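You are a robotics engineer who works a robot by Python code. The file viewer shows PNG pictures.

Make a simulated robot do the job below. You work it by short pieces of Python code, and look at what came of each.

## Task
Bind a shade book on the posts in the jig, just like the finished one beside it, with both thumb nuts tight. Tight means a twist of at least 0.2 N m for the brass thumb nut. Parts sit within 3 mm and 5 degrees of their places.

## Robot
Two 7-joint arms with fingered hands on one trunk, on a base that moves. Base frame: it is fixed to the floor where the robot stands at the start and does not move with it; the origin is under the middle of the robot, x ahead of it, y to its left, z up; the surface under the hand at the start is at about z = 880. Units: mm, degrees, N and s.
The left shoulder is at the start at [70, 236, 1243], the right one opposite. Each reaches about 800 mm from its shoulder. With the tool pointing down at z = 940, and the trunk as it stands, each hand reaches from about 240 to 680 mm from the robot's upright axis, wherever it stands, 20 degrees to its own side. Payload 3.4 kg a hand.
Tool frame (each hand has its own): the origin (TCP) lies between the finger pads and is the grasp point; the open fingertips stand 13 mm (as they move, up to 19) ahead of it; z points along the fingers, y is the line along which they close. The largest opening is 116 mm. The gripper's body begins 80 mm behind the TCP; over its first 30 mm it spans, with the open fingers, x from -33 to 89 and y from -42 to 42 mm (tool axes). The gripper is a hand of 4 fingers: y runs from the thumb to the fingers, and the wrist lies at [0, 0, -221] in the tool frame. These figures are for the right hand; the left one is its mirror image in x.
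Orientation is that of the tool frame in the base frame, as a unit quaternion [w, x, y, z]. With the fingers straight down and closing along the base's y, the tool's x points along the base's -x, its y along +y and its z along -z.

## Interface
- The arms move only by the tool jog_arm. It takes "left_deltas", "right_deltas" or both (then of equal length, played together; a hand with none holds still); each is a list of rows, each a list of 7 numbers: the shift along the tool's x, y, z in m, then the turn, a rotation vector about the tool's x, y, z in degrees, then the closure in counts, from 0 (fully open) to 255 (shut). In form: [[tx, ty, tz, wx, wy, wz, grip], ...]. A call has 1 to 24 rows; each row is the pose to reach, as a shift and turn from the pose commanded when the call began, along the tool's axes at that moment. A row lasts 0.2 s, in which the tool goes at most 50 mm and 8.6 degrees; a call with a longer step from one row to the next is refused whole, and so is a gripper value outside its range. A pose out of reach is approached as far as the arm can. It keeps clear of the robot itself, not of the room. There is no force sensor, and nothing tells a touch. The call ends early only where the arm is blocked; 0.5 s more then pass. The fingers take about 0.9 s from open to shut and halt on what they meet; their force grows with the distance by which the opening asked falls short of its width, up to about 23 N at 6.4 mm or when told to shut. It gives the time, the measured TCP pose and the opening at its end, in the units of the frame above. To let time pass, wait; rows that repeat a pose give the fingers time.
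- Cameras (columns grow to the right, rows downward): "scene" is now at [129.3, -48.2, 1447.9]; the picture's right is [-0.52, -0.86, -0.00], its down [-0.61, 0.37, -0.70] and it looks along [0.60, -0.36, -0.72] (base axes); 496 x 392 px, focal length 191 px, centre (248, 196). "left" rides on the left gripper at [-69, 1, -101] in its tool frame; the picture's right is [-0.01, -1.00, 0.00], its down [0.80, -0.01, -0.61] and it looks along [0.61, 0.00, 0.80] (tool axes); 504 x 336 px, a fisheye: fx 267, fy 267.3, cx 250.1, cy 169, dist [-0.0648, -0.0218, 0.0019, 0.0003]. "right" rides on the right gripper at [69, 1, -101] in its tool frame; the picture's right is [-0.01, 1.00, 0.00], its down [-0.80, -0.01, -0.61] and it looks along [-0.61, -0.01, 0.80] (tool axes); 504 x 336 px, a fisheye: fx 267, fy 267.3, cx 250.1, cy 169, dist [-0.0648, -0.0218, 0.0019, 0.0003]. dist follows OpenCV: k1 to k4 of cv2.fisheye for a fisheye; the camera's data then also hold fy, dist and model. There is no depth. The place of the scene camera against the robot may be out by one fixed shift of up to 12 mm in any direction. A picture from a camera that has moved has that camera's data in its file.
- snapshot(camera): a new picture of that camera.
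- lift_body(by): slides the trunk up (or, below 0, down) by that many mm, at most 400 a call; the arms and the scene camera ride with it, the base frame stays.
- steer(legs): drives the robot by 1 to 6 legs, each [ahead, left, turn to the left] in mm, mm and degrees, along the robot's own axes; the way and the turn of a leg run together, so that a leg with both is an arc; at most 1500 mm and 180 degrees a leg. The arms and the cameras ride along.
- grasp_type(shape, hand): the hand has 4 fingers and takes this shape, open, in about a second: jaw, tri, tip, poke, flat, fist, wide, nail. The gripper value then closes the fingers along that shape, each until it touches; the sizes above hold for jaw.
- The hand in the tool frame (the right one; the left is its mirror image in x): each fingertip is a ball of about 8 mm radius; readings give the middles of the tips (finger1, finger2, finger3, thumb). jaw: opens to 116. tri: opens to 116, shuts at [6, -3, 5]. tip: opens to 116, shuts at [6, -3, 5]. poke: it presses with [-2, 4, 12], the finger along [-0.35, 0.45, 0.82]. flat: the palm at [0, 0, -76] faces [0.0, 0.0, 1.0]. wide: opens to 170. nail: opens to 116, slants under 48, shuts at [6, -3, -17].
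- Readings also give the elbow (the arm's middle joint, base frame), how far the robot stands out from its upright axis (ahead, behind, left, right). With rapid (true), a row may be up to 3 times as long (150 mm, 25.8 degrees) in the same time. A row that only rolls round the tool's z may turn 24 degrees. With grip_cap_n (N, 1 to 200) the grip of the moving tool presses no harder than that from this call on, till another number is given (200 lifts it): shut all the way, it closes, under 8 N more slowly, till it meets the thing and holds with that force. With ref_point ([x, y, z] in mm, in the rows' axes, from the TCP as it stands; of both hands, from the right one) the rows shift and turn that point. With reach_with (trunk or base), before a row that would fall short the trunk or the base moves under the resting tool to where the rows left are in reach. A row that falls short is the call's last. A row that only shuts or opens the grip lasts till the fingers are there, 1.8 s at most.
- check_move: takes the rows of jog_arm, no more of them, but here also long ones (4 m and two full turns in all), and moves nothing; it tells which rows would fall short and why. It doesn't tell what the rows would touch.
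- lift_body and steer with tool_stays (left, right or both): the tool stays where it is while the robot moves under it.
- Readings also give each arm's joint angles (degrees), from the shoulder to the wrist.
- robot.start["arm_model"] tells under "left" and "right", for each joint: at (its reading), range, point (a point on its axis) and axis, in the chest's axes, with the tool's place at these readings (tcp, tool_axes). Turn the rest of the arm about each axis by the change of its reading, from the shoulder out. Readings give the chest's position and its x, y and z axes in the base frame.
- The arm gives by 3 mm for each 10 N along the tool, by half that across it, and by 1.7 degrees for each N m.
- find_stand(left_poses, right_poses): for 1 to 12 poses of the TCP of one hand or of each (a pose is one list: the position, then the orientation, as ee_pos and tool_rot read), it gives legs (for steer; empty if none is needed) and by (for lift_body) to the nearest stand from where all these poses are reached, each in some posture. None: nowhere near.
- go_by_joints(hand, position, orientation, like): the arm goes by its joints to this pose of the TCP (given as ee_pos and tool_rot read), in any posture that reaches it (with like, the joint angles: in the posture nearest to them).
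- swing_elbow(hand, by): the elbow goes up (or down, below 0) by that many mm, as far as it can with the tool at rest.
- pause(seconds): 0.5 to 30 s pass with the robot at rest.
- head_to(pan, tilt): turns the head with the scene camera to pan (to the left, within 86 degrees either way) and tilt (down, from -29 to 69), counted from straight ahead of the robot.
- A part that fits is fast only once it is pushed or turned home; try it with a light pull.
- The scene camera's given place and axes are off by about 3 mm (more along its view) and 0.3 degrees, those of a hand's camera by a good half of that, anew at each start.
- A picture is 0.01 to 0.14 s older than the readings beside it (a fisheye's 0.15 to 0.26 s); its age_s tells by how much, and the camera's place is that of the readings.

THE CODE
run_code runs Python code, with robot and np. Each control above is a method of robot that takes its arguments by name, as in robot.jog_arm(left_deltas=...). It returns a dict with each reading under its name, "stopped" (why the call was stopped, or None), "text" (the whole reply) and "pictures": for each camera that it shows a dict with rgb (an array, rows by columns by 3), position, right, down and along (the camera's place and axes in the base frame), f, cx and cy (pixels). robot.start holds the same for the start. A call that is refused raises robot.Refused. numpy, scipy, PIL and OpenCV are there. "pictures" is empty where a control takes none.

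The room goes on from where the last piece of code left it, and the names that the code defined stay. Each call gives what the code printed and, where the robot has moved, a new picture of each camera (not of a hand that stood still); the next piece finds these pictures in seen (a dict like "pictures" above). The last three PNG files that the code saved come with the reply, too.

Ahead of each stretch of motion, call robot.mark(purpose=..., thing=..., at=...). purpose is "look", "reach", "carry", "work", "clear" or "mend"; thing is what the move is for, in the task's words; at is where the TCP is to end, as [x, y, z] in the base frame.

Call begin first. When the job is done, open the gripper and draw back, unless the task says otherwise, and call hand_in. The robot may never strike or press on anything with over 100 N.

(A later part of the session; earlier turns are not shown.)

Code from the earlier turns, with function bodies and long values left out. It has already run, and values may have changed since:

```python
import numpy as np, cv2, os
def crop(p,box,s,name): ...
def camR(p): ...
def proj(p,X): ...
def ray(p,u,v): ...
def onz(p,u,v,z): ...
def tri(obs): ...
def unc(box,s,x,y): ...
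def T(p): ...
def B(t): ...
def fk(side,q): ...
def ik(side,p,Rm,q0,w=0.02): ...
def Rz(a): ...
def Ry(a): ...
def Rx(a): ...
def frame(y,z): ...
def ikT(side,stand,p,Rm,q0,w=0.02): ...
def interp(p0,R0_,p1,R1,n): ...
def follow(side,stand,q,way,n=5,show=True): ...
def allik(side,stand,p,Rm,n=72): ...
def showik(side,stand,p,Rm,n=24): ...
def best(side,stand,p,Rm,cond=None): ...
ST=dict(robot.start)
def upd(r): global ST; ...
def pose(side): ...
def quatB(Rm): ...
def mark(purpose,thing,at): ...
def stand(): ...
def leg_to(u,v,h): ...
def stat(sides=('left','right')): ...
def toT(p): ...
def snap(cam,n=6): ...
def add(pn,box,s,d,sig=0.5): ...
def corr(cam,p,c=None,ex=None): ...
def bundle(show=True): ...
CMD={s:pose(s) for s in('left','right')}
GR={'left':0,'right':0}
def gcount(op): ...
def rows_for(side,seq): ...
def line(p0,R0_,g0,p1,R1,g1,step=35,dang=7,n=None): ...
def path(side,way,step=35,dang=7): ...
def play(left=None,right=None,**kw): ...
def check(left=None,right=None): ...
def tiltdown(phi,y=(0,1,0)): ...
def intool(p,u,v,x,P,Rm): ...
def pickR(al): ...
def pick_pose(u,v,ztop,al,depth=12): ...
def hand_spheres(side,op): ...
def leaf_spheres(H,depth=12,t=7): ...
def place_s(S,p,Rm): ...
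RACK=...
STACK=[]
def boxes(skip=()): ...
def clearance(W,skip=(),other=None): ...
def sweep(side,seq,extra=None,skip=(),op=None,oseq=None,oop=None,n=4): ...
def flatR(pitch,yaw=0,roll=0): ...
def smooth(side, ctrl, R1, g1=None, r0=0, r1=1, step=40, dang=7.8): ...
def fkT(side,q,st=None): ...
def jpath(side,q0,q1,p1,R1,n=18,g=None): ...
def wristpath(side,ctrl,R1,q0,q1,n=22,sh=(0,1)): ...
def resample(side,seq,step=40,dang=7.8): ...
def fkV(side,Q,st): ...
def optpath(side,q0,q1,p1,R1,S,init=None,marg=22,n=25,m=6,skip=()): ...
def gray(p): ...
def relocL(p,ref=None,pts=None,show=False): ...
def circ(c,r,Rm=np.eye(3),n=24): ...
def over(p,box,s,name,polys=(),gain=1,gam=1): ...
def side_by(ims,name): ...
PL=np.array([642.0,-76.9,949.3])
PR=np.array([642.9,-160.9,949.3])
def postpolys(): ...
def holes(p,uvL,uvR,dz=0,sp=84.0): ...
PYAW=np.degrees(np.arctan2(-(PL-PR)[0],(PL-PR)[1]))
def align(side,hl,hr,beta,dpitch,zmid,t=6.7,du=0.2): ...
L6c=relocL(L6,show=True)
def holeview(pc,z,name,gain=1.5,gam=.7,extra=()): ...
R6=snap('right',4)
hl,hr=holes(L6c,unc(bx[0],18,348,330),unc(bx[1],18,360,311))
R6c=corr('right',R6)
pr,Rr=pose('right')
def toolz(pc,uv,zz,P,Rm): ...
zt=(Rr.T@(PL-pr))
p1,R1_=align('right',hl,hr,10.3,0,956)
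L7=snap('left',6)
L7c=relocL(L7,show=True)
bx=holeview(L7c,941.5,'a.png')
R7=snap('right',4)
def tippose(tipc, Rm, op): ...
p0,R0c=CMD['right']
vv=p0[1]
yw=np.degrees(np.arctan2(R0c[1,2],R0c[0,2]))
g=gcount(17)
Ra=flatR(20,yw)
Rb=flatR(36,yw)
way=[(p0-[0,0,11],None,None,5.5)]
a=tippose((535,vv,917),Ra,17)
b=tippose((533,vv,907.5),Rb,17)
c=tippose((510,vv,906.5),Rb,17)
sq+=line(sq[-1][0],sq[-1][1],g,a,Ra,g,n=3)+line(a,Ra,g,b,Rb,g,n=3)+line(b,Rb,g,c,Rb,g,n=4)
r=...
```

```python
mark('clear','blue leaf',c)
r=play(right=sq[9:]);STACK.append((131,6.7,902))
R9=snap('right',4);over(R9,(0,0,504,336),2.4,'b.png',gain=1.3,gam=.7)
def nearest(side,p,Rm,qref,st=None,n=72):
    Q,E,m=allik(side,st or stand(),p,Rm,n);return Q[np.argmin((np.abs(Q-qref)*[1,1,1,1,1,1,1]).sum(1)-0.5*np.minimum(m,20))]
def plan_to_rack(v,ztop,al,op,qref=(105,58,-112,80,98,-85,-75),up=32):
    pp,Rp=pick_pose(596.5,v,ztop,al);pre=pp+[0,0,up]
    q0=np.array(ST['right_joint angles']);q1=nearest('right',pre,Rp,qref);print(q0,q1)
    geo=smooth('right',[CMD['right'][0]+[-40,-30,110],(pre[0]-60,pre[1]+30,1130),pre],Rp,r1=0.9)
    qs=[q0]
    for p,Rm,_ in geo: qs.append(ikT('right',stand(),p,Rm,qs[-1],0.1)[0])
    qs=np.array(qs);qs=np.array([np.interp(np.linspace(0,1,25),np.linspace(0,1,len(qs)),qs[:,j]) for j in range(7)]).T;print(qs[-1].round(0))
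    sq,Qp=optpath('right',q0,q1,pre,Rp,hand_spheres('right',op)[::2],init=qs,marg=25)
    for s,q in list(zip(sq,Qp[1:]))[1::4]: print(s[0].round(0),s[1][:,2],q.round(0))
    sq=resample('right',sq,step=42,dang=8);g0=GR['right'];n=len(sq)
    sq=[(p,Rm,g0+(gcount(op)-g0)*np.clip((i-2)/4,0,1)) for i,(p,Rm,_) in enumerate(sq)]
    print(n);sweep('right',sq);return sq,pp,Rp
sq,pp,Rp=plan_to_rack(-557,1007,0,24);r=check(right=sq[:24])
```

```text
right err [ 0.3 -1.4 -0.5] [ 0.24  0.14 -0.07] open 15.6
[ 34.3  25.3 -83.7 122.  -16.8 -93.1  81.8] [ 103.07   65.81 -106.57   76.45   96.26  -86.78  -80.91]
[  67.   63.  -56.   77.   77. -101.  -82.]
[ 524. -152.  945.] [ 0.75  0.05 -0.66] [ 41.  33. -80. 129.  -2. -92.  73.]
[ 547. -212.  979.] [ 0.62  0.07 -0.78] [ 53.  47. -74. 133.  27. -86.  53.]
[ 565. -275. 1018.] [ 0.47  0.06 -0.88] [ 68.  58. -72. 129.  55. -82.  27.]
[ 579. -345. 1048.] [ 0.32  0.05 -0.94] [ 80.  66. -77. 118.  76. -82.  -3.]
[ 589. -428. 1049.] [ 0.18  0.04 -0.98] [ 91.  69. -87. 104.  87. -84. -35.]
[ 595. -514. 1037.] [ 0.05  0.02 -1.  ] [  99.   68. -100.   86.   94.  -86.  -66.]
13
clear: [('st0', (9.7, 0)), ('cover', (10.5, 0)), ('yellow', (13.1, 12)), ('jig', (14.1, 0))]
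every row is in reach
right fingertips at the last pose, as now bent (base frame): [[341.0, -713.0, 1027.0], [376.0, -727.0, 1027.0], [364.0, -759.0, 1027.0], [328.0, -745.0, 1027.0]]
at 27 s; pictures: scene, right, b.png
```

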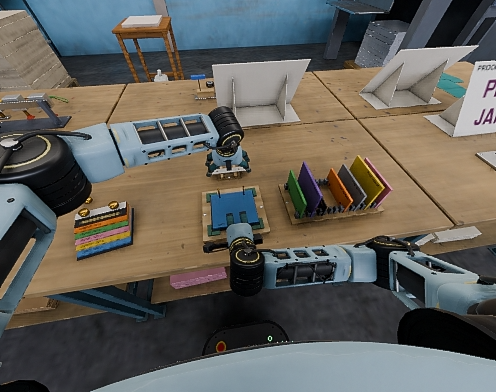

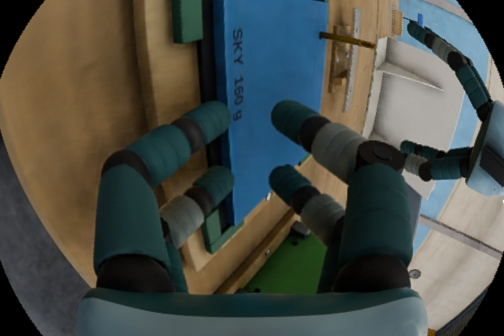

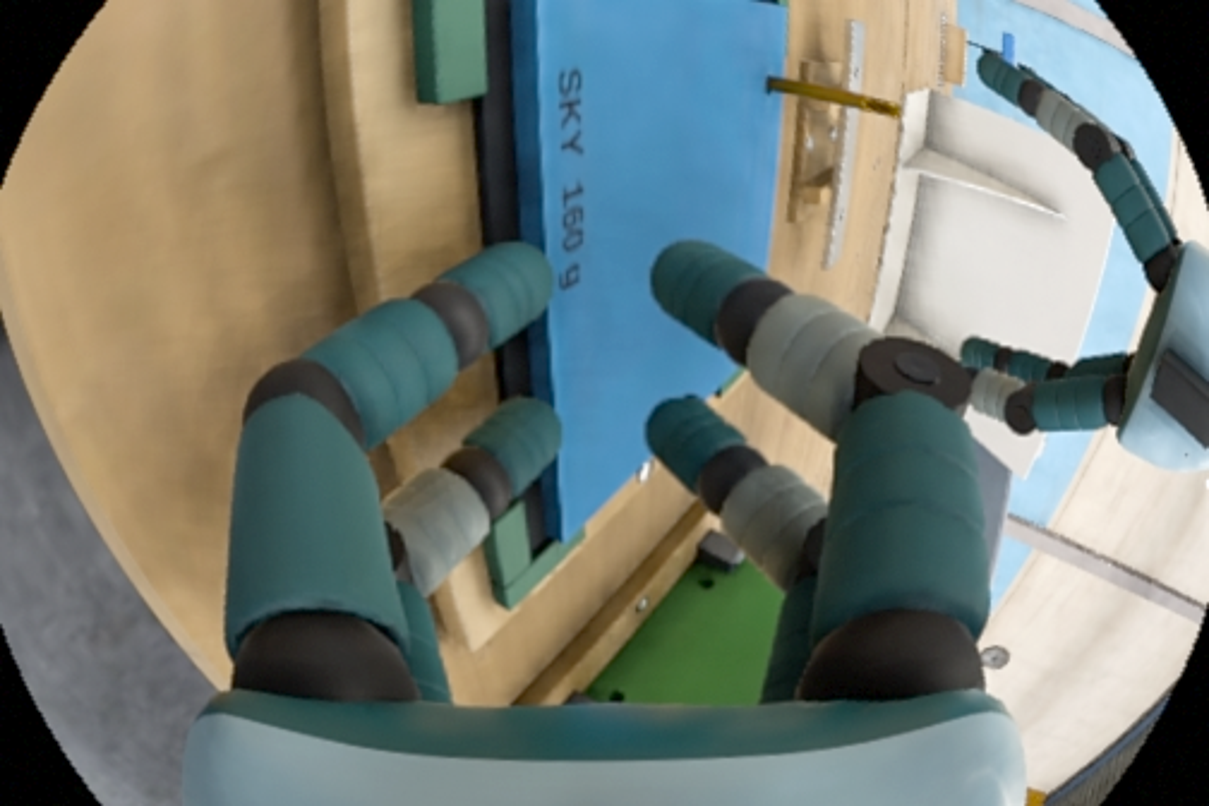

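```python
mark('reach','yellow leaf',pp)
r=play(right=sq);stat(['right'])
Ra_=snap('right',4);La_=snap('left',6);Lac=relocL(La_,show=True)
def leafpoly(v,zt,t=6.7): return np.array([[523.5,v-t/2,zt],[669.5,v-t/2,zt],[669.5,v+t/2,zt],[523.5,v+t/2,zt],[523.5,v-t/2,zt]])
def dense(P,n=12): return np.vstack([np.linspace(a,b,n) for a,b in zip(P,P[1:])])
over(corr('right',Ra_),(0,0,504,336),2.6,'a.png',[(dense(leafpoly(*RACK[k])),'red') for k in('yellow','pink','gray','orange','title','purple','green')])
over(Lac,(110,130,390,300),4.5,'b.png',[(dense(np.array([[527,-46,902],[658,-46,902],[658.8,-192,902],[527.8,-192,902]])),'red')],gain=1.3,gam=.8)
```

```text
right err [2.2 1.1 2.8] [ 0.25 -0.07 -0.03] open 21.4
t 30.0 stand [  94.2 -103.    -0.6 1242.8]
right [ 598.7 -555.9 1034.8] x [-1.  0. -0.] z [ 0.  0. -1.] open 21.4 q [68.4, 65.3, -57.2, 79.4, 78.8, -100.7, -79.9] elbow [ 295. -580. 1205.]
reloc 15 [ 0.07  0.3  -0.31  0.05  0.12  0.  ] rms px 0.28
at 30 s; pictures: scene, right, a.png, b.png
```

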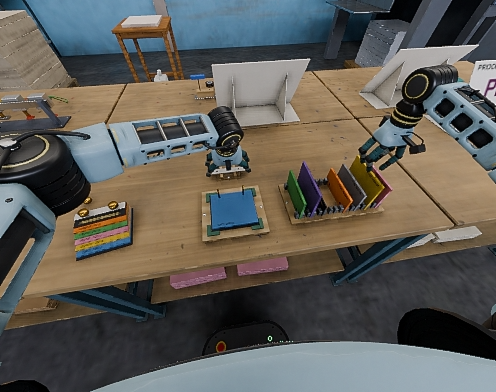

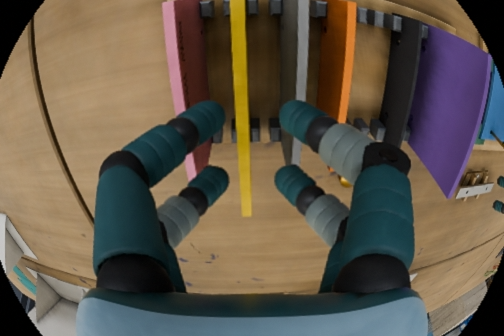

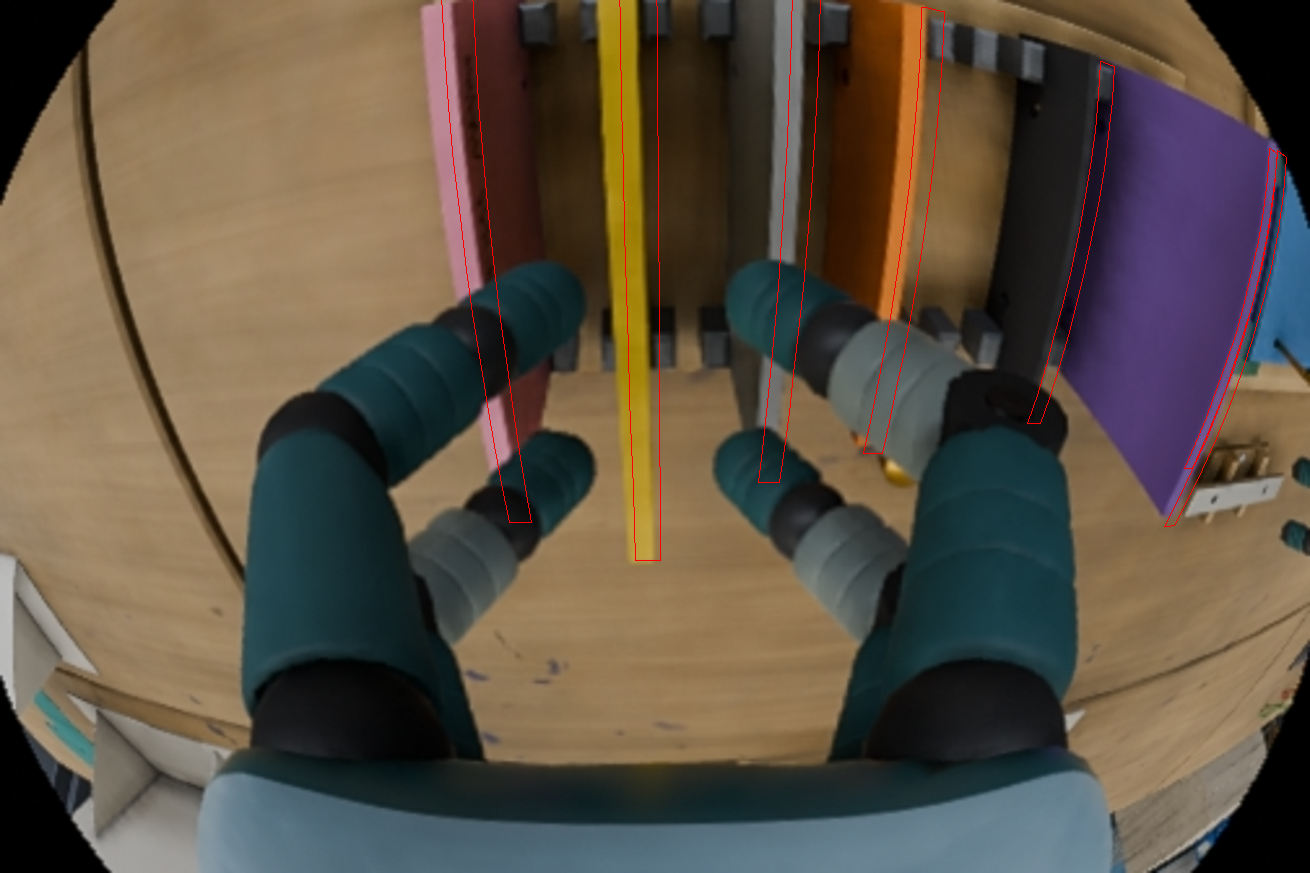

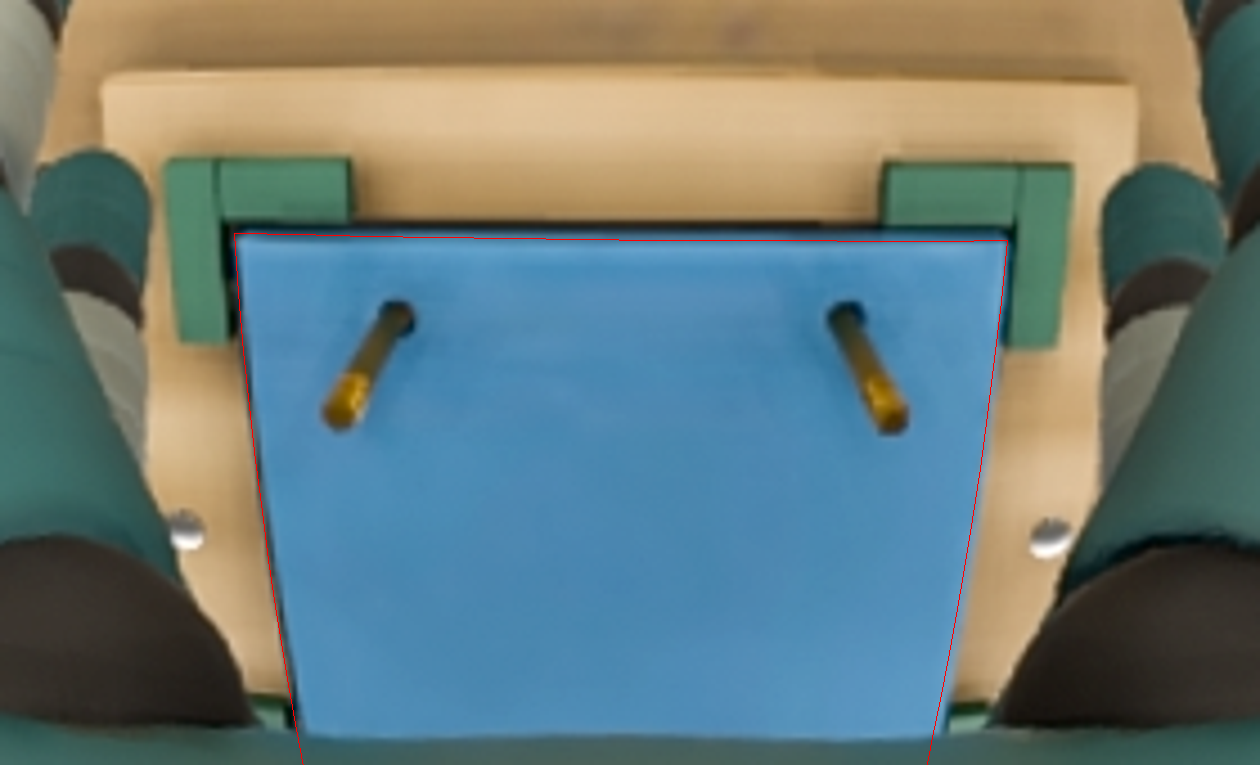

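```python
def relR(pic,pts,ztop,s=2.6):
    pc=corr('right',pic);pr,Rr=pose('right');pc0,Rc0=CMD['right']
    X=np.array([onz(pc,*unc((0,0),s,*xy),ztop) for xy in pts]);Xc=pc0+(X-pr)@Rr@Rc0.T
    k=np.polyfit(Xc[:,0]-596.5,Xc[:,1],1);print(Xc.round(1).tolist(),'V',k[1].round(2),'yaw',np.degrees(k[0]).round(2));return k[1],np.degrees(k[0]),Xc
v,yw,X=relR(Ra_,[(617,5),(627,300),(643,560)],1007)
print('tips mid',[toolz(corr('right',Ra_),unc((0,0),2.6,*xy),4,*pose('right')).round(1) for xy in[(655,300),(654,467)]])
pp,Rp=pick_pose(X[-1,0]-73,v,1007-1,0,11);Rp=Rz(yw)@Rp;print(pp)
sq=path('right',[(pp+[0,0,18],Rp),(pp,Rp,None,10)],step=15);sq.append((pp,Rp,255))
sweep('right',sq[:-1],skip=('yellow',))
r=play(right=sq);stat(['right']);print(ST['right_fingertips'])
```

```text
[[527.7, -562.0, 1004.3], [589.6, -561.5, 1004.2], [667.2, -559.4, 1004.1]] V -560.94 yaw 1.08
tips mid [array([18.3,  1.3,  4. ]), array([-18. ,   0.9,   4. ])]
[ 594.22 -560.94 1000.  ]
clear: [('pink', (2.2, 2)), ('gray', (18.8, 2)), ('orange', (57.3, 2)), ('slots', (79.3, 2))]
right err [1.2 1.5 0.7] [-0.07  0.34 -0.07] open 1.1
t 33.3 stand [  94.2 -103.    -0.6 1242.8]
right [ 595.5 -559.4 1000.7] x [-1.   -0.02  0.01] z [-0.01 -0.   -1.  ] open 1.1 q [64.2, 66.0, -58.1, 79.6, 78.3, -96.1, -81.3] elbow [ 287. -581. 1198.]
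[[18.5, 8.4, 4.2], [-19.3, 7.9, 4.1], [-19.1, -8.8, 4.9], [18.8, -7.4, 4.3]]
at 33 s; pictures: scene, right
```

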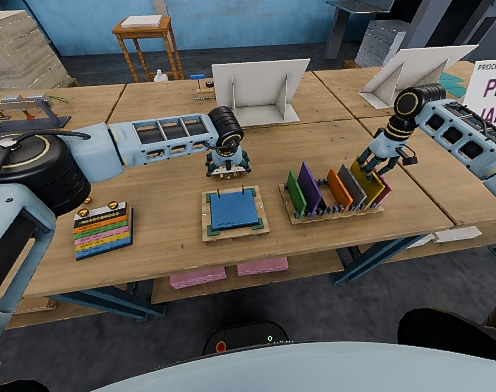

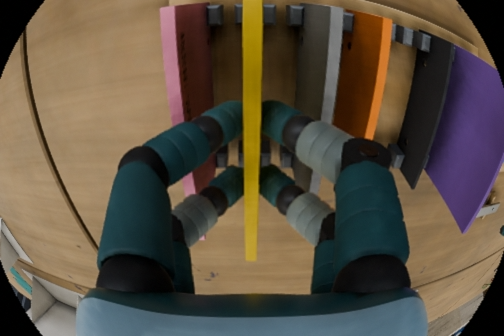

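```python
def plan_carry(H,depth,hov,Rh,lift=70,sag=8,qref=(35,25,-94,116,-52,-91,92),marg=20,pre=None):
    p0,R0c=CMD['right'];keep=CMD['right']
    up=pre or path('right',[(p0+[0,0,30],None,None,15),(p0+[0,0,lift],None,None,30)])
    q0=np.array(ST['right_joint angles']);q0=nearest('right',up[-1][0],up[-1][1],q0);q1=nearest('right',hov,Rh,qref);print(q0.round(0),q1.round(0))
    CMD['right']=(up[-1][0],up[-1][1])
    try:
        zs=np.linspace(5-depth+3,5-depth+H-3,4)
        S=np.vstack([hand_spheres('right',4)[::3],[[x,-max(z,0)*np.tan(np.radians(s)),z,3.5] for x in np.linspace(-70,70,6) for z in zs for s in((0,sag) if z==zs[-1] else (0,))]])
        geo=smooth('right',[(p0[0]-10,p0[1]+40,1150),(540,-200,1120),hov],Rh,r0=0.05,r1=0.9);qs=[q0]
        for p,Rm,_ in geo: qs.append(ikT('right',stand(),p,Rm,qs[-1],0.1)[0])
        qs=np.array(qs);qs=np.array([np.interp(np.linspace(0,1,25),np.linspace(0,1,len(qs)),qs[:,j]) for j in range(7)]).T
        sq,Qp=optpath('right',q0,q1,hov,Rh,S,init=qs,marg=marg,n=31)
        for s,q in list(zip(sq,Qp[1:]))[1::4]: print(s[0].round(0),s[1][:,2],q.round(0))
        sq=resample('right',sq,step=40,dang=7.8);print(len(up),len(sq));sweep('right',sq,leaf_spheres(H,depth),op=4)
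    finally: CMD['right']=keep
    return up+sq
RACK.pop('yellow');RACK['pink']=(-597,992);RACK['gray']=(-521.5,975);RACK['orange']=(-483.5,961)
hov=np.array([547,-119.8,986.]);Rh=flatR(5,PYAW)
sq=plan_carry(115.5,11.3,hov,Rh,lift=90);r=check(right=sq[:24])
```

```text
[  77.   63.  -59.   75.   79. -107.  -83.] [ 39.  24. -93. 114. -48. -91.  92.]
Traceback (most recent call last):
  File "code32", line 20, in <module>
    sq=plan_carry(115.5,11.3,hov,Rh,lift=90);r=check(right=sq[:24])
  File "code32", line 13, in plan_carry
    sq,Qp=optpath('right',q0,q1,hov,Rh,S,init=qs,marg=marg,n=31)
          ~~~~~~~^^^^^^^^^^^^^^^^^^^^^^^^^^^^^^^^^^^^^^^^^^^^^^^
  File "code21", line 26, in optpath
    x0=np.array([q0+(q1-q0)*i/m for i in range(1,m)]) if init is None else np.linalg.lstsq(Bm,init,rcond=None)[0][1:-1]
                                                                           ~~~~~~~~~~~~~~~^^^^^^^^^^^^^^^^^^^^
numpy.linalg.LinAlgError: Incompatible dimensions
at 33 s; pictures: none, as the robot has not moved
```

```python
_optpath=optpath
def optpath(side,q0,q1,p1,R1,S,init=None,marg=22,n=25,m=6,skip=()):
    if init is not None: init=np.array([np.interp(np.linspace(0,1,n),np.linspace(0,1,len(init)),init[:,j]) for j in range(7)]).T
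    return _optpath(side,q0,q1,p1,R1,S,init,marg,n,m,skip)
sq=plan_carry(115.5,11.3,hov,Rh,lift=90);r=check(right=sq[:24])
```

```text
[  77.   63.  -59.   75.   79. -107.  -83.] [ 39.  24. -93. 114. -48. -91.  92.]
[ 598. -526. 1104.] [ 0.08  0.02 -1.  ] [  76.   65.  -56.   83.   81. -105.  -70.]
[ 599. -451. 1137.] [ 0.21  0.06 -0.97] [  72.   63.  -48.   97.   82. -104.  -43.]
[ 597. -381. 1148.] [ 0.37  0.05 -0.93] [  68.   59.  -43.  111.   75. -102.  -17.]
[ 592. -312. 1126.] [ 0.52  0.01 -0.85] [  61.   52.  -44.  123.   59. -101.    8.]
[ 579. -248. 1088.] [ 0.66 -0.03 -0.75] [  54.   42.  -53.  132.   35. -102.   31.]
[ 558. -195. 1056.] [ 0.8  -0.05 -0.59] [  48.   34.  -67.  135.    7. -104.   52.]
[ 541. -156. 1031.] [ 0.93 -0.04 -0.37] [  44.   29.  -83.  132.  -21. -100.   71.]
[ 547. -120.  986.] [ 1.    0.01 -0.09] [ 39.  24. -93. 114. -48. -91.  92.]
4 17
clear: [('gray', (12.9, 0)), ('other', (13.1, 16)), ('purple', (18.1, 4)), ('pR', (22.3, 10))]
every row is in reach
right fingertips at the last pose, as now bent (base frame): [[477.0, -295.0, 995.0], [464.0, -331.0, 993.0], [463.0, -330.0, 978.0], [475.0, -294.0, 978.0]]
at 33 s; pictures: scene
```

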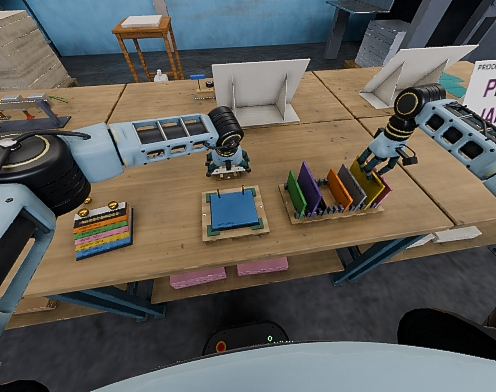

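```python
mark('carry','yellow leaf',(547,-120,946))
r=play(right=sq);stat(['right']);print(ST['right_fingertips'])
def look(z,nm='a.png',gain=1.3,gam=.8):
    global Lp,Lpc,Rp_,bx
    Lp=snap('left',6);Lpc=relocL(Lp,show=True);bx=holeview(Lpc,z,nm,gain=gain,gam=gam);print(bx)
    Rp_=snap('right',4);over(Rp_,(120,0,330,200),5,'b.png',gain=1.3,gam=.7)
look(975);crop(Lp,(0,0,504,336),2,'c.png')
```

```text
right err [ 0.4 -0.1 -0.7] [-0.12  0.1   0.04] open 1.5
t 38.8 stand [  94.2 -103.    -0.6 1243.2]
right [ 547.4 -119.9  985.3] x [-0.01  1.   -0.  ] z [ 1.    0.01 -0.09] open 1.5 q [47.7, 22.5, -102.7, 114.7, -42.0, -98.1, 97.3] elbow [ 351. -420. 1062.]
[[18.5, 8.4, 4.2], [-19.3, 7.9, 4.1], [-19.2, -8.9, 3.9], [18.8, -7.4, 4.3]]
reloc 15 [-1.12  1.13 -0.3   0.04  0.06  0.03] rms px 0.43
[(159, 222, 195, 258), (300, 222, 336, 258)]
at 39 s; pictures: scene, right, a.png, b.png, c.png
```

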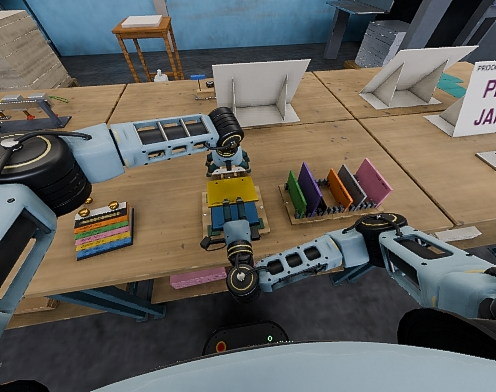

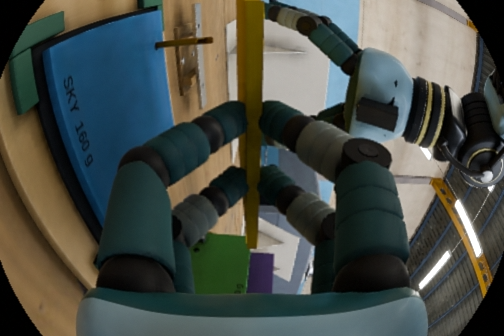

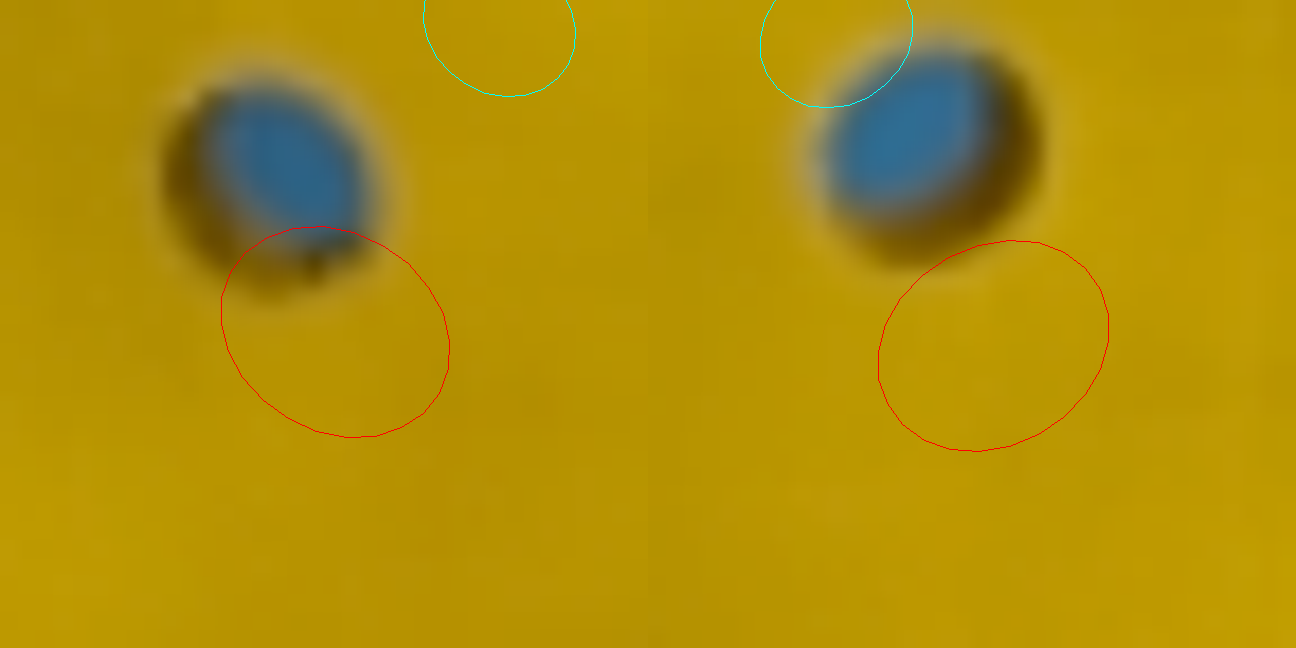

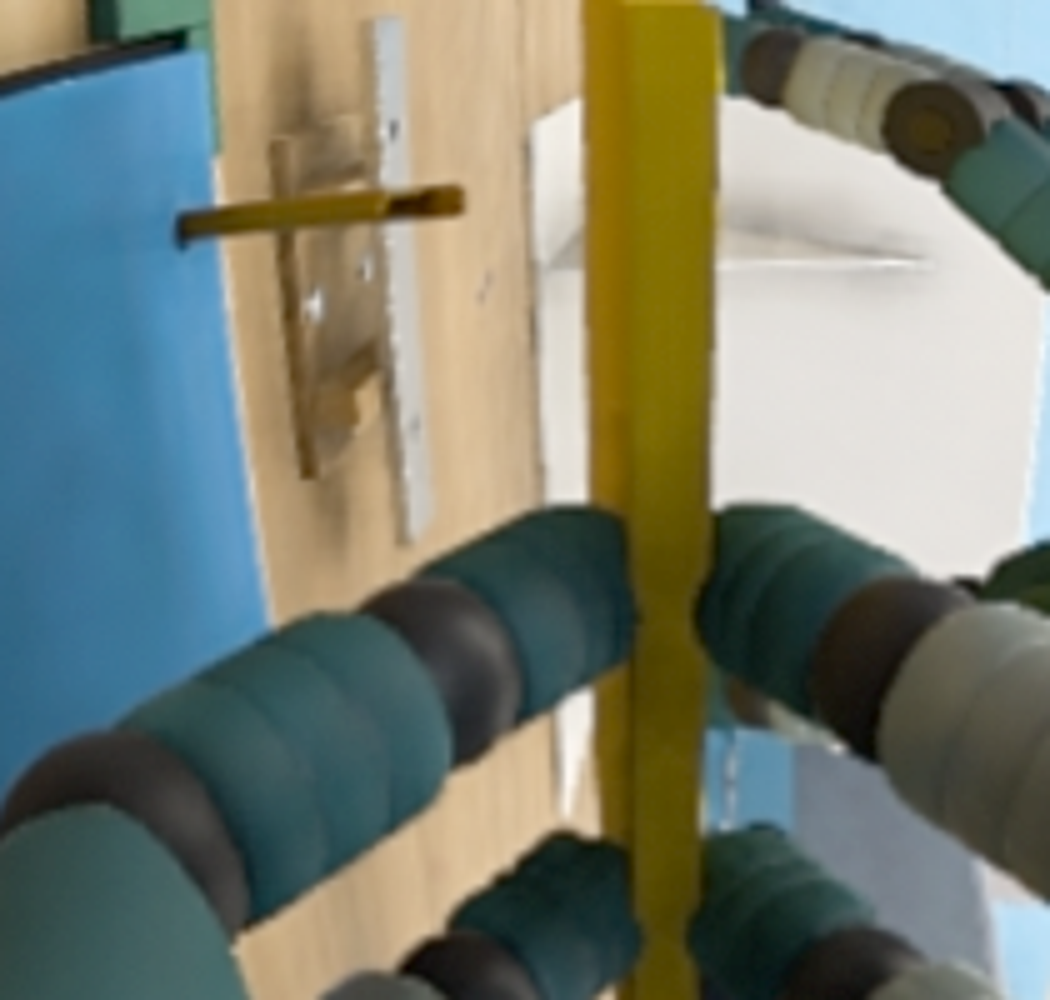

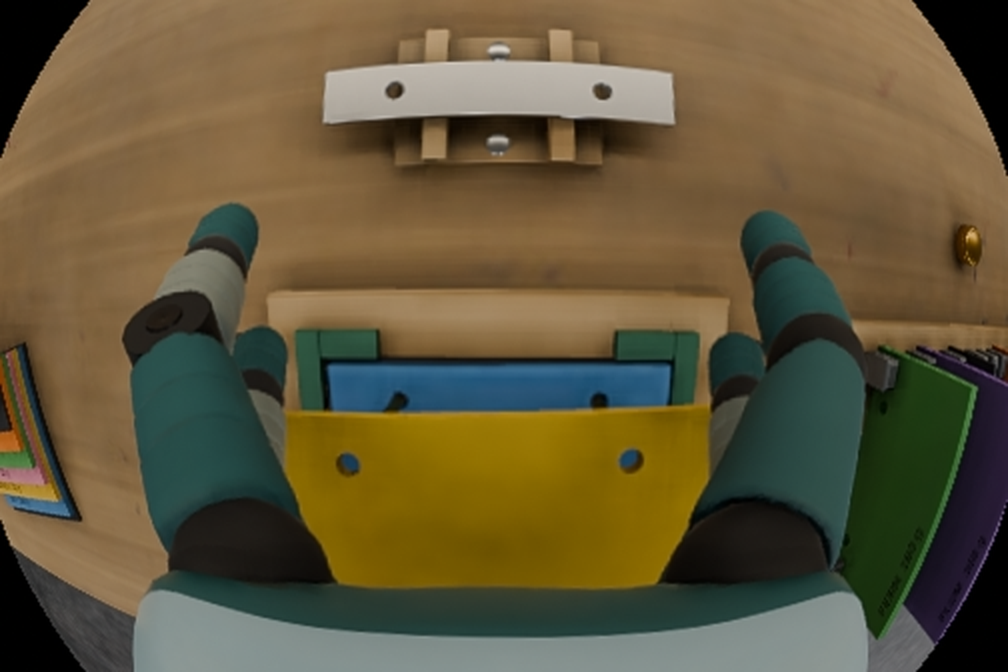

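```python
def fit_hole(p,uv0,r0=5.8):
    # outline of a hole: where the colour leaves that of the leaf around it
    from scipy.ndimage import map_coordinates
    a=p['rgb'].astype(float);c=np.array(uv0,float)
    for it in range(3):
        P=[]
        for t in np.linspace(0,2*np.pi,36,endpoint=False):
            rr=np.linspace(r0+3.5,r0-3,66);d=np.array([np.cos(t),np.sin(t)]);xy=c+np.outer(rr,d)
            v=np.array([map_coordinates(a[...,k],[xy[:,1],xy[:,0]],order=1) for k in range(3)]).T
            Y=v@[.3,.59,.11];bg=v[:8].mean(0);dv=np.linalg.norm(v-bg,axis=1);i=np.argmax(dv>0.5*dv[:55].max());P.append(xy[i])
        P=np.array(P);(cx_,cy_),(w,h),an=cv2.fitEllipse(P.astype(np.float32));c=np.array([cx_,cy_])
    return c,(round(w,1),round(h,1))
def meas(aL,aR,r0=5.8):
    a=unc(bx[0],18,*aL);b=unc(bx[1],18,aR[0]-648,aR[1]);fa,fb=fit_hole(Lp,a,r0),fit_hole(Lp,b,r0);print(np.array(a),fa,np.array(b),fb)
    print('by eye',holes(Lpc,a,b),'fit',holes(Lpc,fa[0],fb[0]));return holes(Lpc,(np.array(a)+fa[0])/2,(np.array(b)+fb[0])/2)
def side_meas(items):
    pc=corr('right',Rp_);pr,Rr=pose('right')
    for nm,xy,zz in items: print(nm,toolz(pc,unc((120,0),5,*xy),zz,pr,Rr).round(1))
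hl,hr=meas((270,187),(927,157))
pr,Rr=pose('right');print(Rr.T@(hl-pr),Rr.T@(hr-pr),Rr.T@(PL-pr))
side_meas([('tip',(463,200),98),('far edge',(586,200),114),('near under',(627,200),-1),('near top',(716,200),-1),('blue top',(180,228),102)])
```

```text
[173.53 231.92] (array([173.48, 231.95]), (11.2, 12.1)) [315.03 230.25] (array([315.15, 230.01]), (11.5, 12.4))
by eye (array([646.15, -74.46, 972.67]), array([ 648.93, -158.42,  972.67])) fit (array([646.2 , -74.48, 972.82]), array([ 649.16, -158.43,  972.82]))
[ 44.36  -3.58 100.  ] [-39.62  -3.58 101.92] [ 42.03 -27.31  97.9 ]
tip [ 39.4 -26.4  98. ]
far edge [ 36.   -8.9 114. ]
near under [53.8  0.1 -1. ]
near top [53.8  6.7 -1. ]
blue top [ 39.3 -73.3 102. ]
at 39 s; pictures: none, as the robot has not moved
```

```python
PL[2]=PR[2]=947.7;PM=(PL+PR)/2
p1,R1_=align('right',hl,hr,9.5,0,955.5)
sq=path('right',[(p1,R1_)],step=6);r=play(right=sq)
look(958.8)
a=unc(bx[0],18,324,324);b=unc(bx[1],18,324,324);fa,fb=fit_hole(Lp,a,5.4),fit_hole(Lp,b,5.4);print(fa,fb);hl,hr=holes(Lpc,fa[0],fb[0]);print(hl,hr)
```

```text
hole mid [ 647.06 -116.45  969.44] off [ 4.41  2.45 13.94] yaw err 1.34
right err [ 0.2 -0.2  1.3] [-0.08  0.24  0.21] open 1.4
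reloc 15 [-1.14  0.9  -0.28  0.05  0.09  0.04] rms px 0.45
[(165, 210, 201, 246), (294, 211, 330, 247)]
(array([181.85, 228.11]), (10.7, 11.5)) (array([313.21, 228.52]), (10.5, 11.2))
[643.12 -76.64 960.6 ] [ 644.28 -160.63  960.6 ]
at 40 s; pictures: scene, right, a.png, b.png
```

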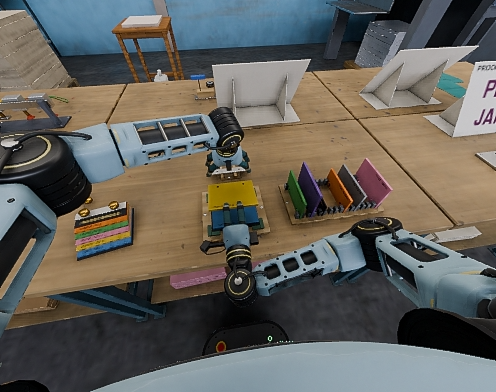

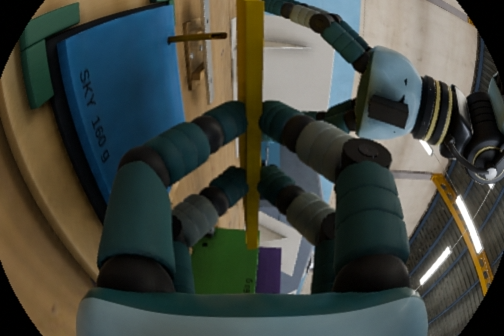

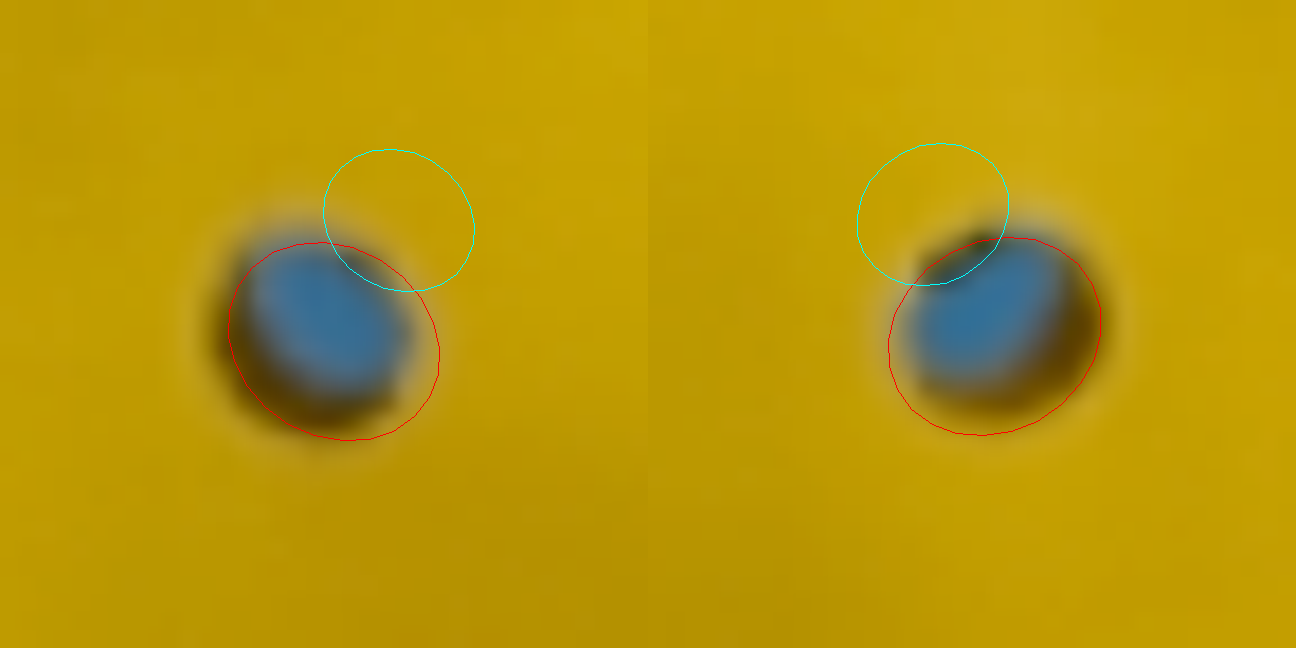

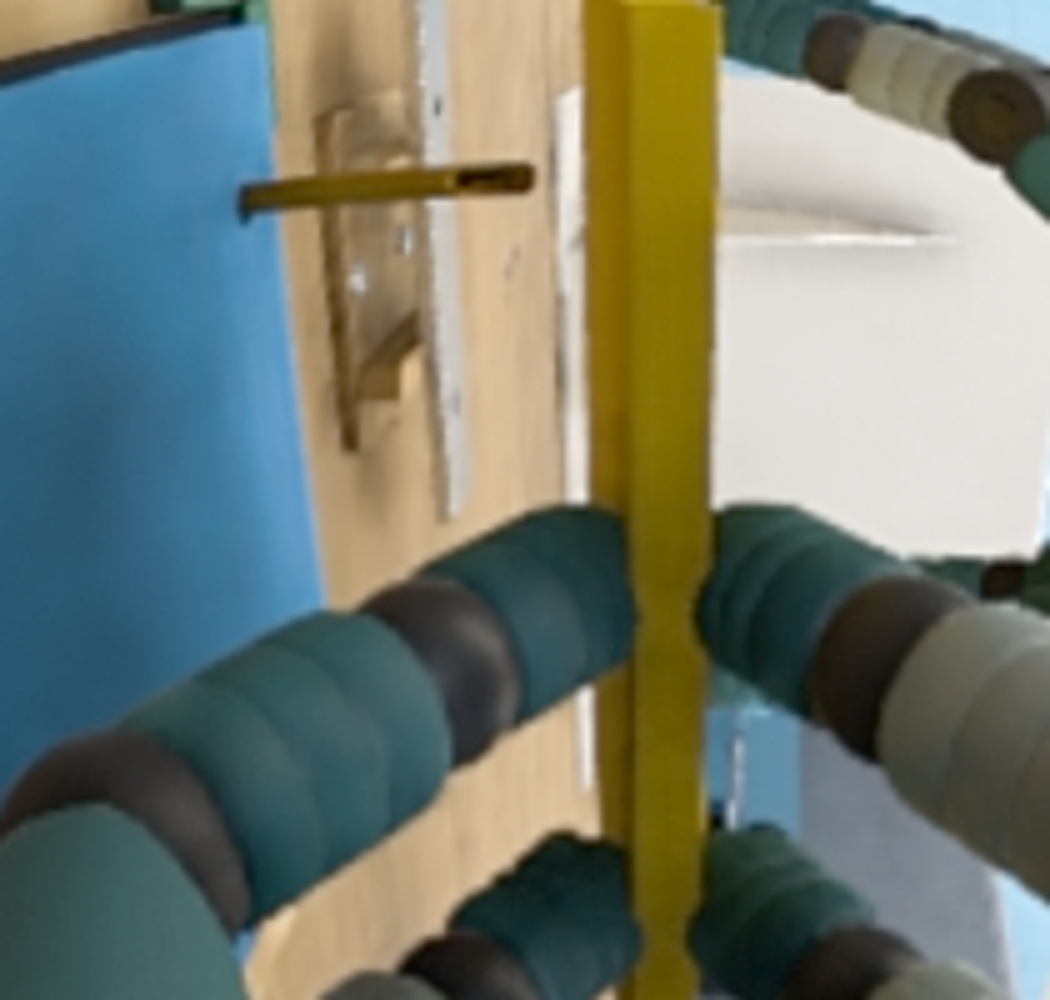

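```python
p1,R1_=align('right',hl,hr,9.5,0,953.5)
sq=path('right',[(p1,R1_,None,5),(p1-[0,0,10],R1_,None,3.4),(p1-[0,0,23],R1_,None,6.5)]);sweep('right',sq,op=4)
r=play(right=sq);stat(['right']);look(934)
```

```text
hole mid [ 643.15 -118.63  957.29] off [0.5  0.27 3.79] yaw err 0.17
clear: [('jig', (7.2, 5)), ('cover', (7.7, 5)), ('st0', (8.2, 5)), ('table', (17.7, 5))]
right err [ 1.  -0.6  1. ] [-0.1  -0.05 -0.02] open 1.3
t 41.2 stand [  94.2 -103.    -0.6 1243.2]
right [ 543.  -120.5  946.3] x [ 0.02  1.   -0.  ] z [ 1.   -0.02 -0.09] open 1.3 q [44.6, 19.9, -105.1, 107.3, -44.6, -98.3, 102.3] elbow [ 345. -410. 1049.]
reloc 15 [-1.53  0.85  0.    0.06  0.09  0.01] rms px 0.47
[(172, 196, 208, 232), (287, 196, 323, 232)]
at 41 s; pictures: scene, right, a.png, b.png
```

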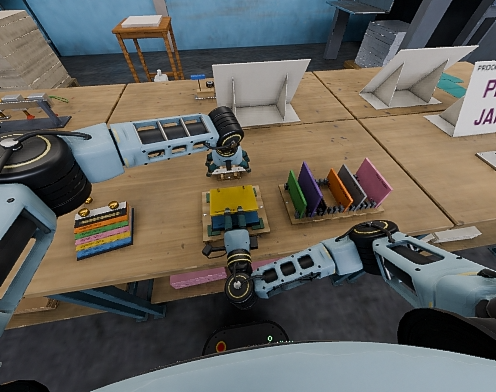

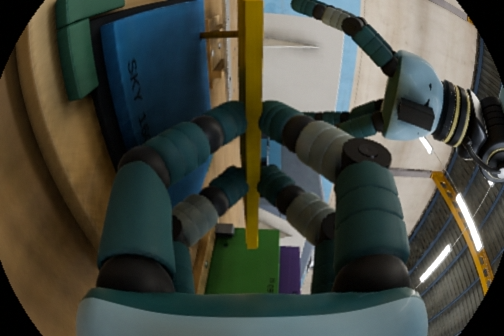

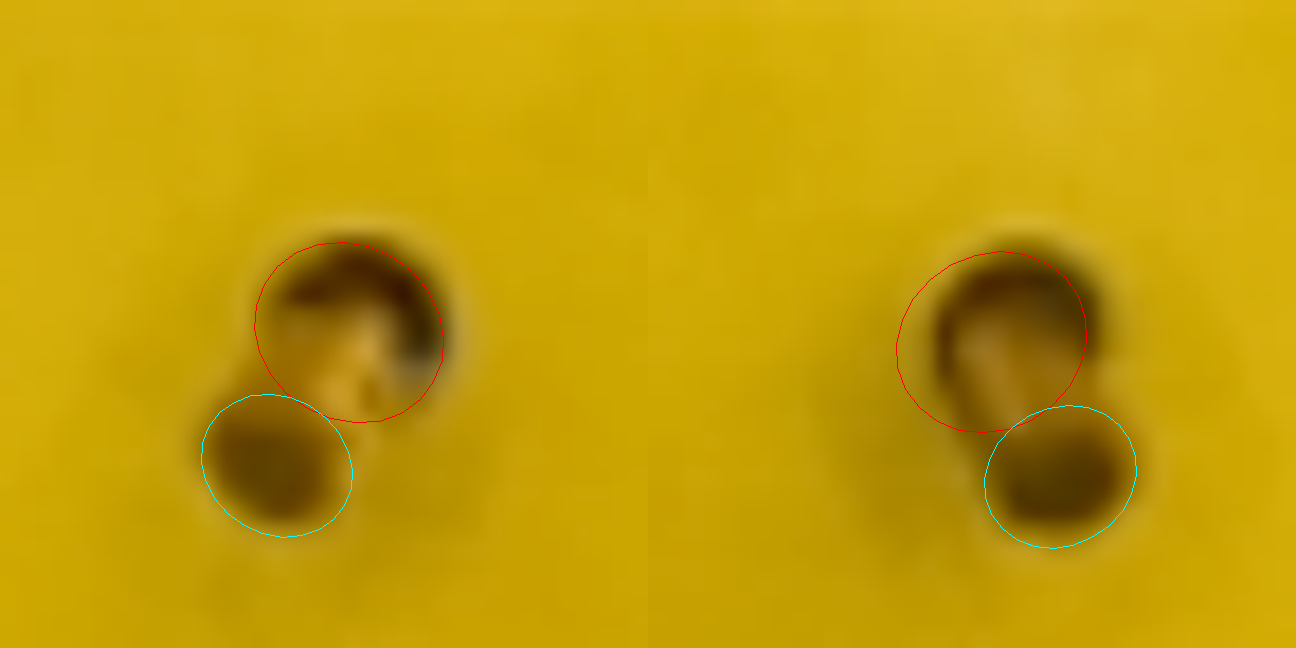

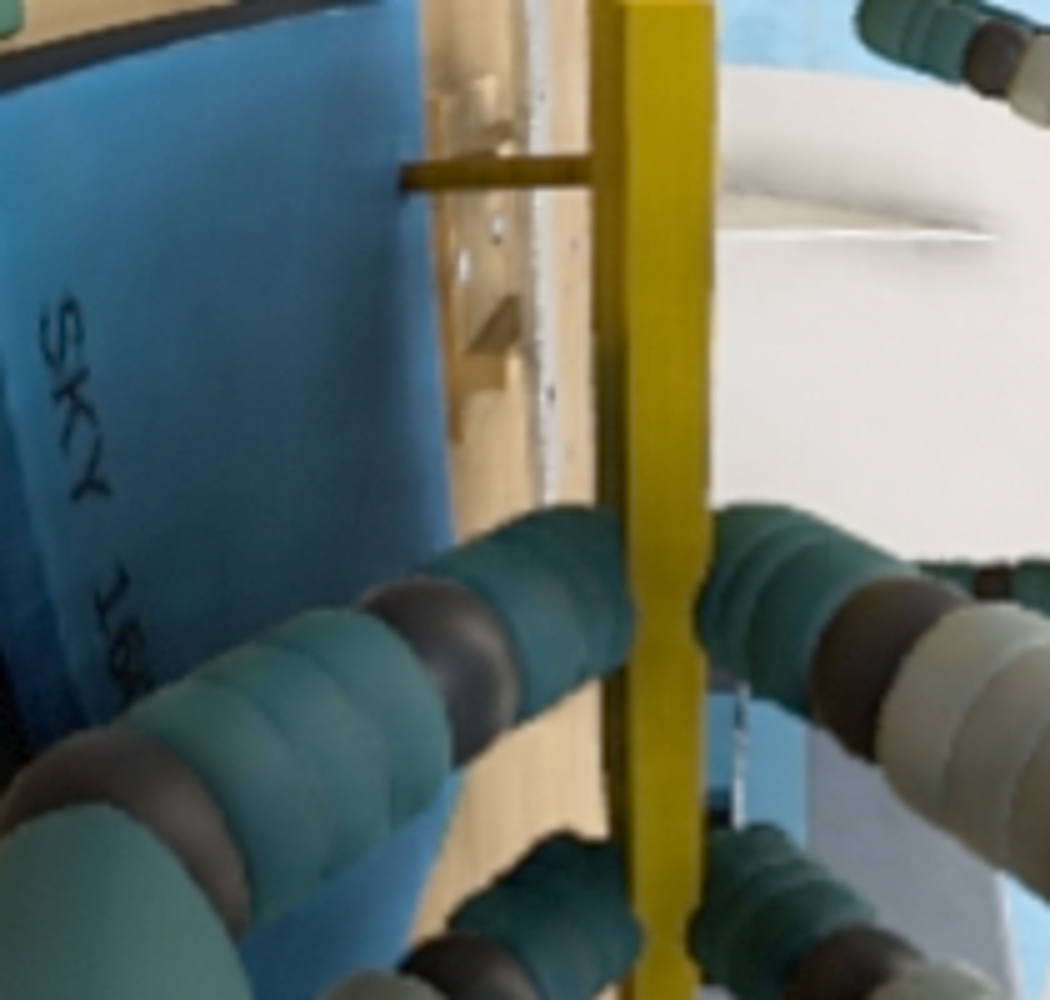

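```python
def plan_release(H,ztop_prev,op=17,first=()):
    p0,R0c=CMD['right'];yw=np.degrees(np.arctan2(R0c[1,2],R0c[0,2]));g=gcount(op)
    sq=path('right',list(first)) if first else []
    pl,Rl=(sq[-1][0],sq[-1][1]) if sq else (p0,R0c)
    sq.append((pl,Rl,g));ue=658-H;vv=pl[1]
    t0=pl+Rl@np.array([0,-(op/2+8),5.]);Rb=flatR(36,yw)
    b=tippose((min(t0[0],ue+8),vv,ztop_prev+12),Rb,op);c=tippose((ue-16,vv,ztop_prev+10.5),Rb,op)
    tb=np.array([min(t0[0],ue+8),vv,ztop_prev+12]);pit0=np.degrees(-np.arcsin(Rl[2,2]))
    for s in np.linspace(0,1,6)[1:]:
        Rm=flatR(pit0+(36-pit0)*s,yw);sq.append((tippose(t0+(tb-t0)*s,Rm,op),Rm,g))
    n=len(sq);sq+=line(b,Rb,g,c,Rb,g,n=4)
    sweep('right',sq[len(sq)-10:],op=op);return sq,n
sq,n=plan_release(115.5,902);r=check(right=sq)
if 'every row is in reach' in r['text']:
    r=play(right=sq);STACK.append((115.5,6.7,908.7))
    R9=snap('right',4);over(R9,(0,0,504,336),2.4,'b.png',gain=1.3,gam=.7)
    L9=snap('left',4);over(L9,(110,130,390,300),4,'a.png',gain=1.3,gam=.8)
    sq,pp,Rp=plan_to_rack(-598.5,991,0,24,qref=(70,65,-58,75,79,-98,-85),up=36);r=check(right=sq[:24])
```

```text
clear: [('st0', (2.5, 9)), ('jig', (3.6, 0)), ('cover', (6.3, 0)), ('table', (14.1, 0))]
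every row is in reach
right fingertips at the last pose, as now bent (base frame): [[467.0, -291.0, 934.0], [453.0, -327.0, 932.0], [443.0, -323.0, 920.0], [458.0, -288.0, 920.0]]
right err [ 0.4 -0.5 -0.7] [-0.14  0.1  -0.1 ] open 16.0
[ 44.3  22.8 -89.1 118.7  -9.5 -96.3  88.6] [ 69.5   64.28 -59.87  68.71  77.58 -97.39 -89.29]
[ 73.  65. -66.  69.  80. -96. -89.]
[ 540. -151.  953.] [ 0.75  0.01 -0.67] [ 46.  30. -82. 126.   2. -95.  76.]
[ 562. -218.  988.] [ 0.61  0.02 -0.79] [ 51.  43. -68. 130.  28. -91.  50.]
[ 579. -289. 1028.] [ 0.46  0.03 -0.89] [ 56.  54. -57. 125.  53. -90.  22.]
[ 591. -367. 1051.] [ 0.3   0.03 -0.95] [ 61.  61. -52. 114.  70. -92.  -8.]
[ 598. -459. 1043.] [ 0.16  0.02 -0.99] [ 63.  65. -53.  98.  78. -94. -41.]
[ 598. -552. 1027.] [ 0.05  0.01 -1.  ] [ 67.  66. -58.  80.  79. -96. -73.]
14
clear: [('st0', (8.9, 0)), ('st1', (9.3, 0)), ('cover', (15.4, 0)), ('pink', (17.0, 13))]
every row is in reach
right fingertips at the last pose, as now bent (base frame): [[325.0, -753.0, 1016.0], [361.0, -767.0, 1016.0], [349.0, -797.0, 1016.0], [313.0, -783.0, 1015.0]]
at 44 s; pictures: scene, right, b.png, a.png
```

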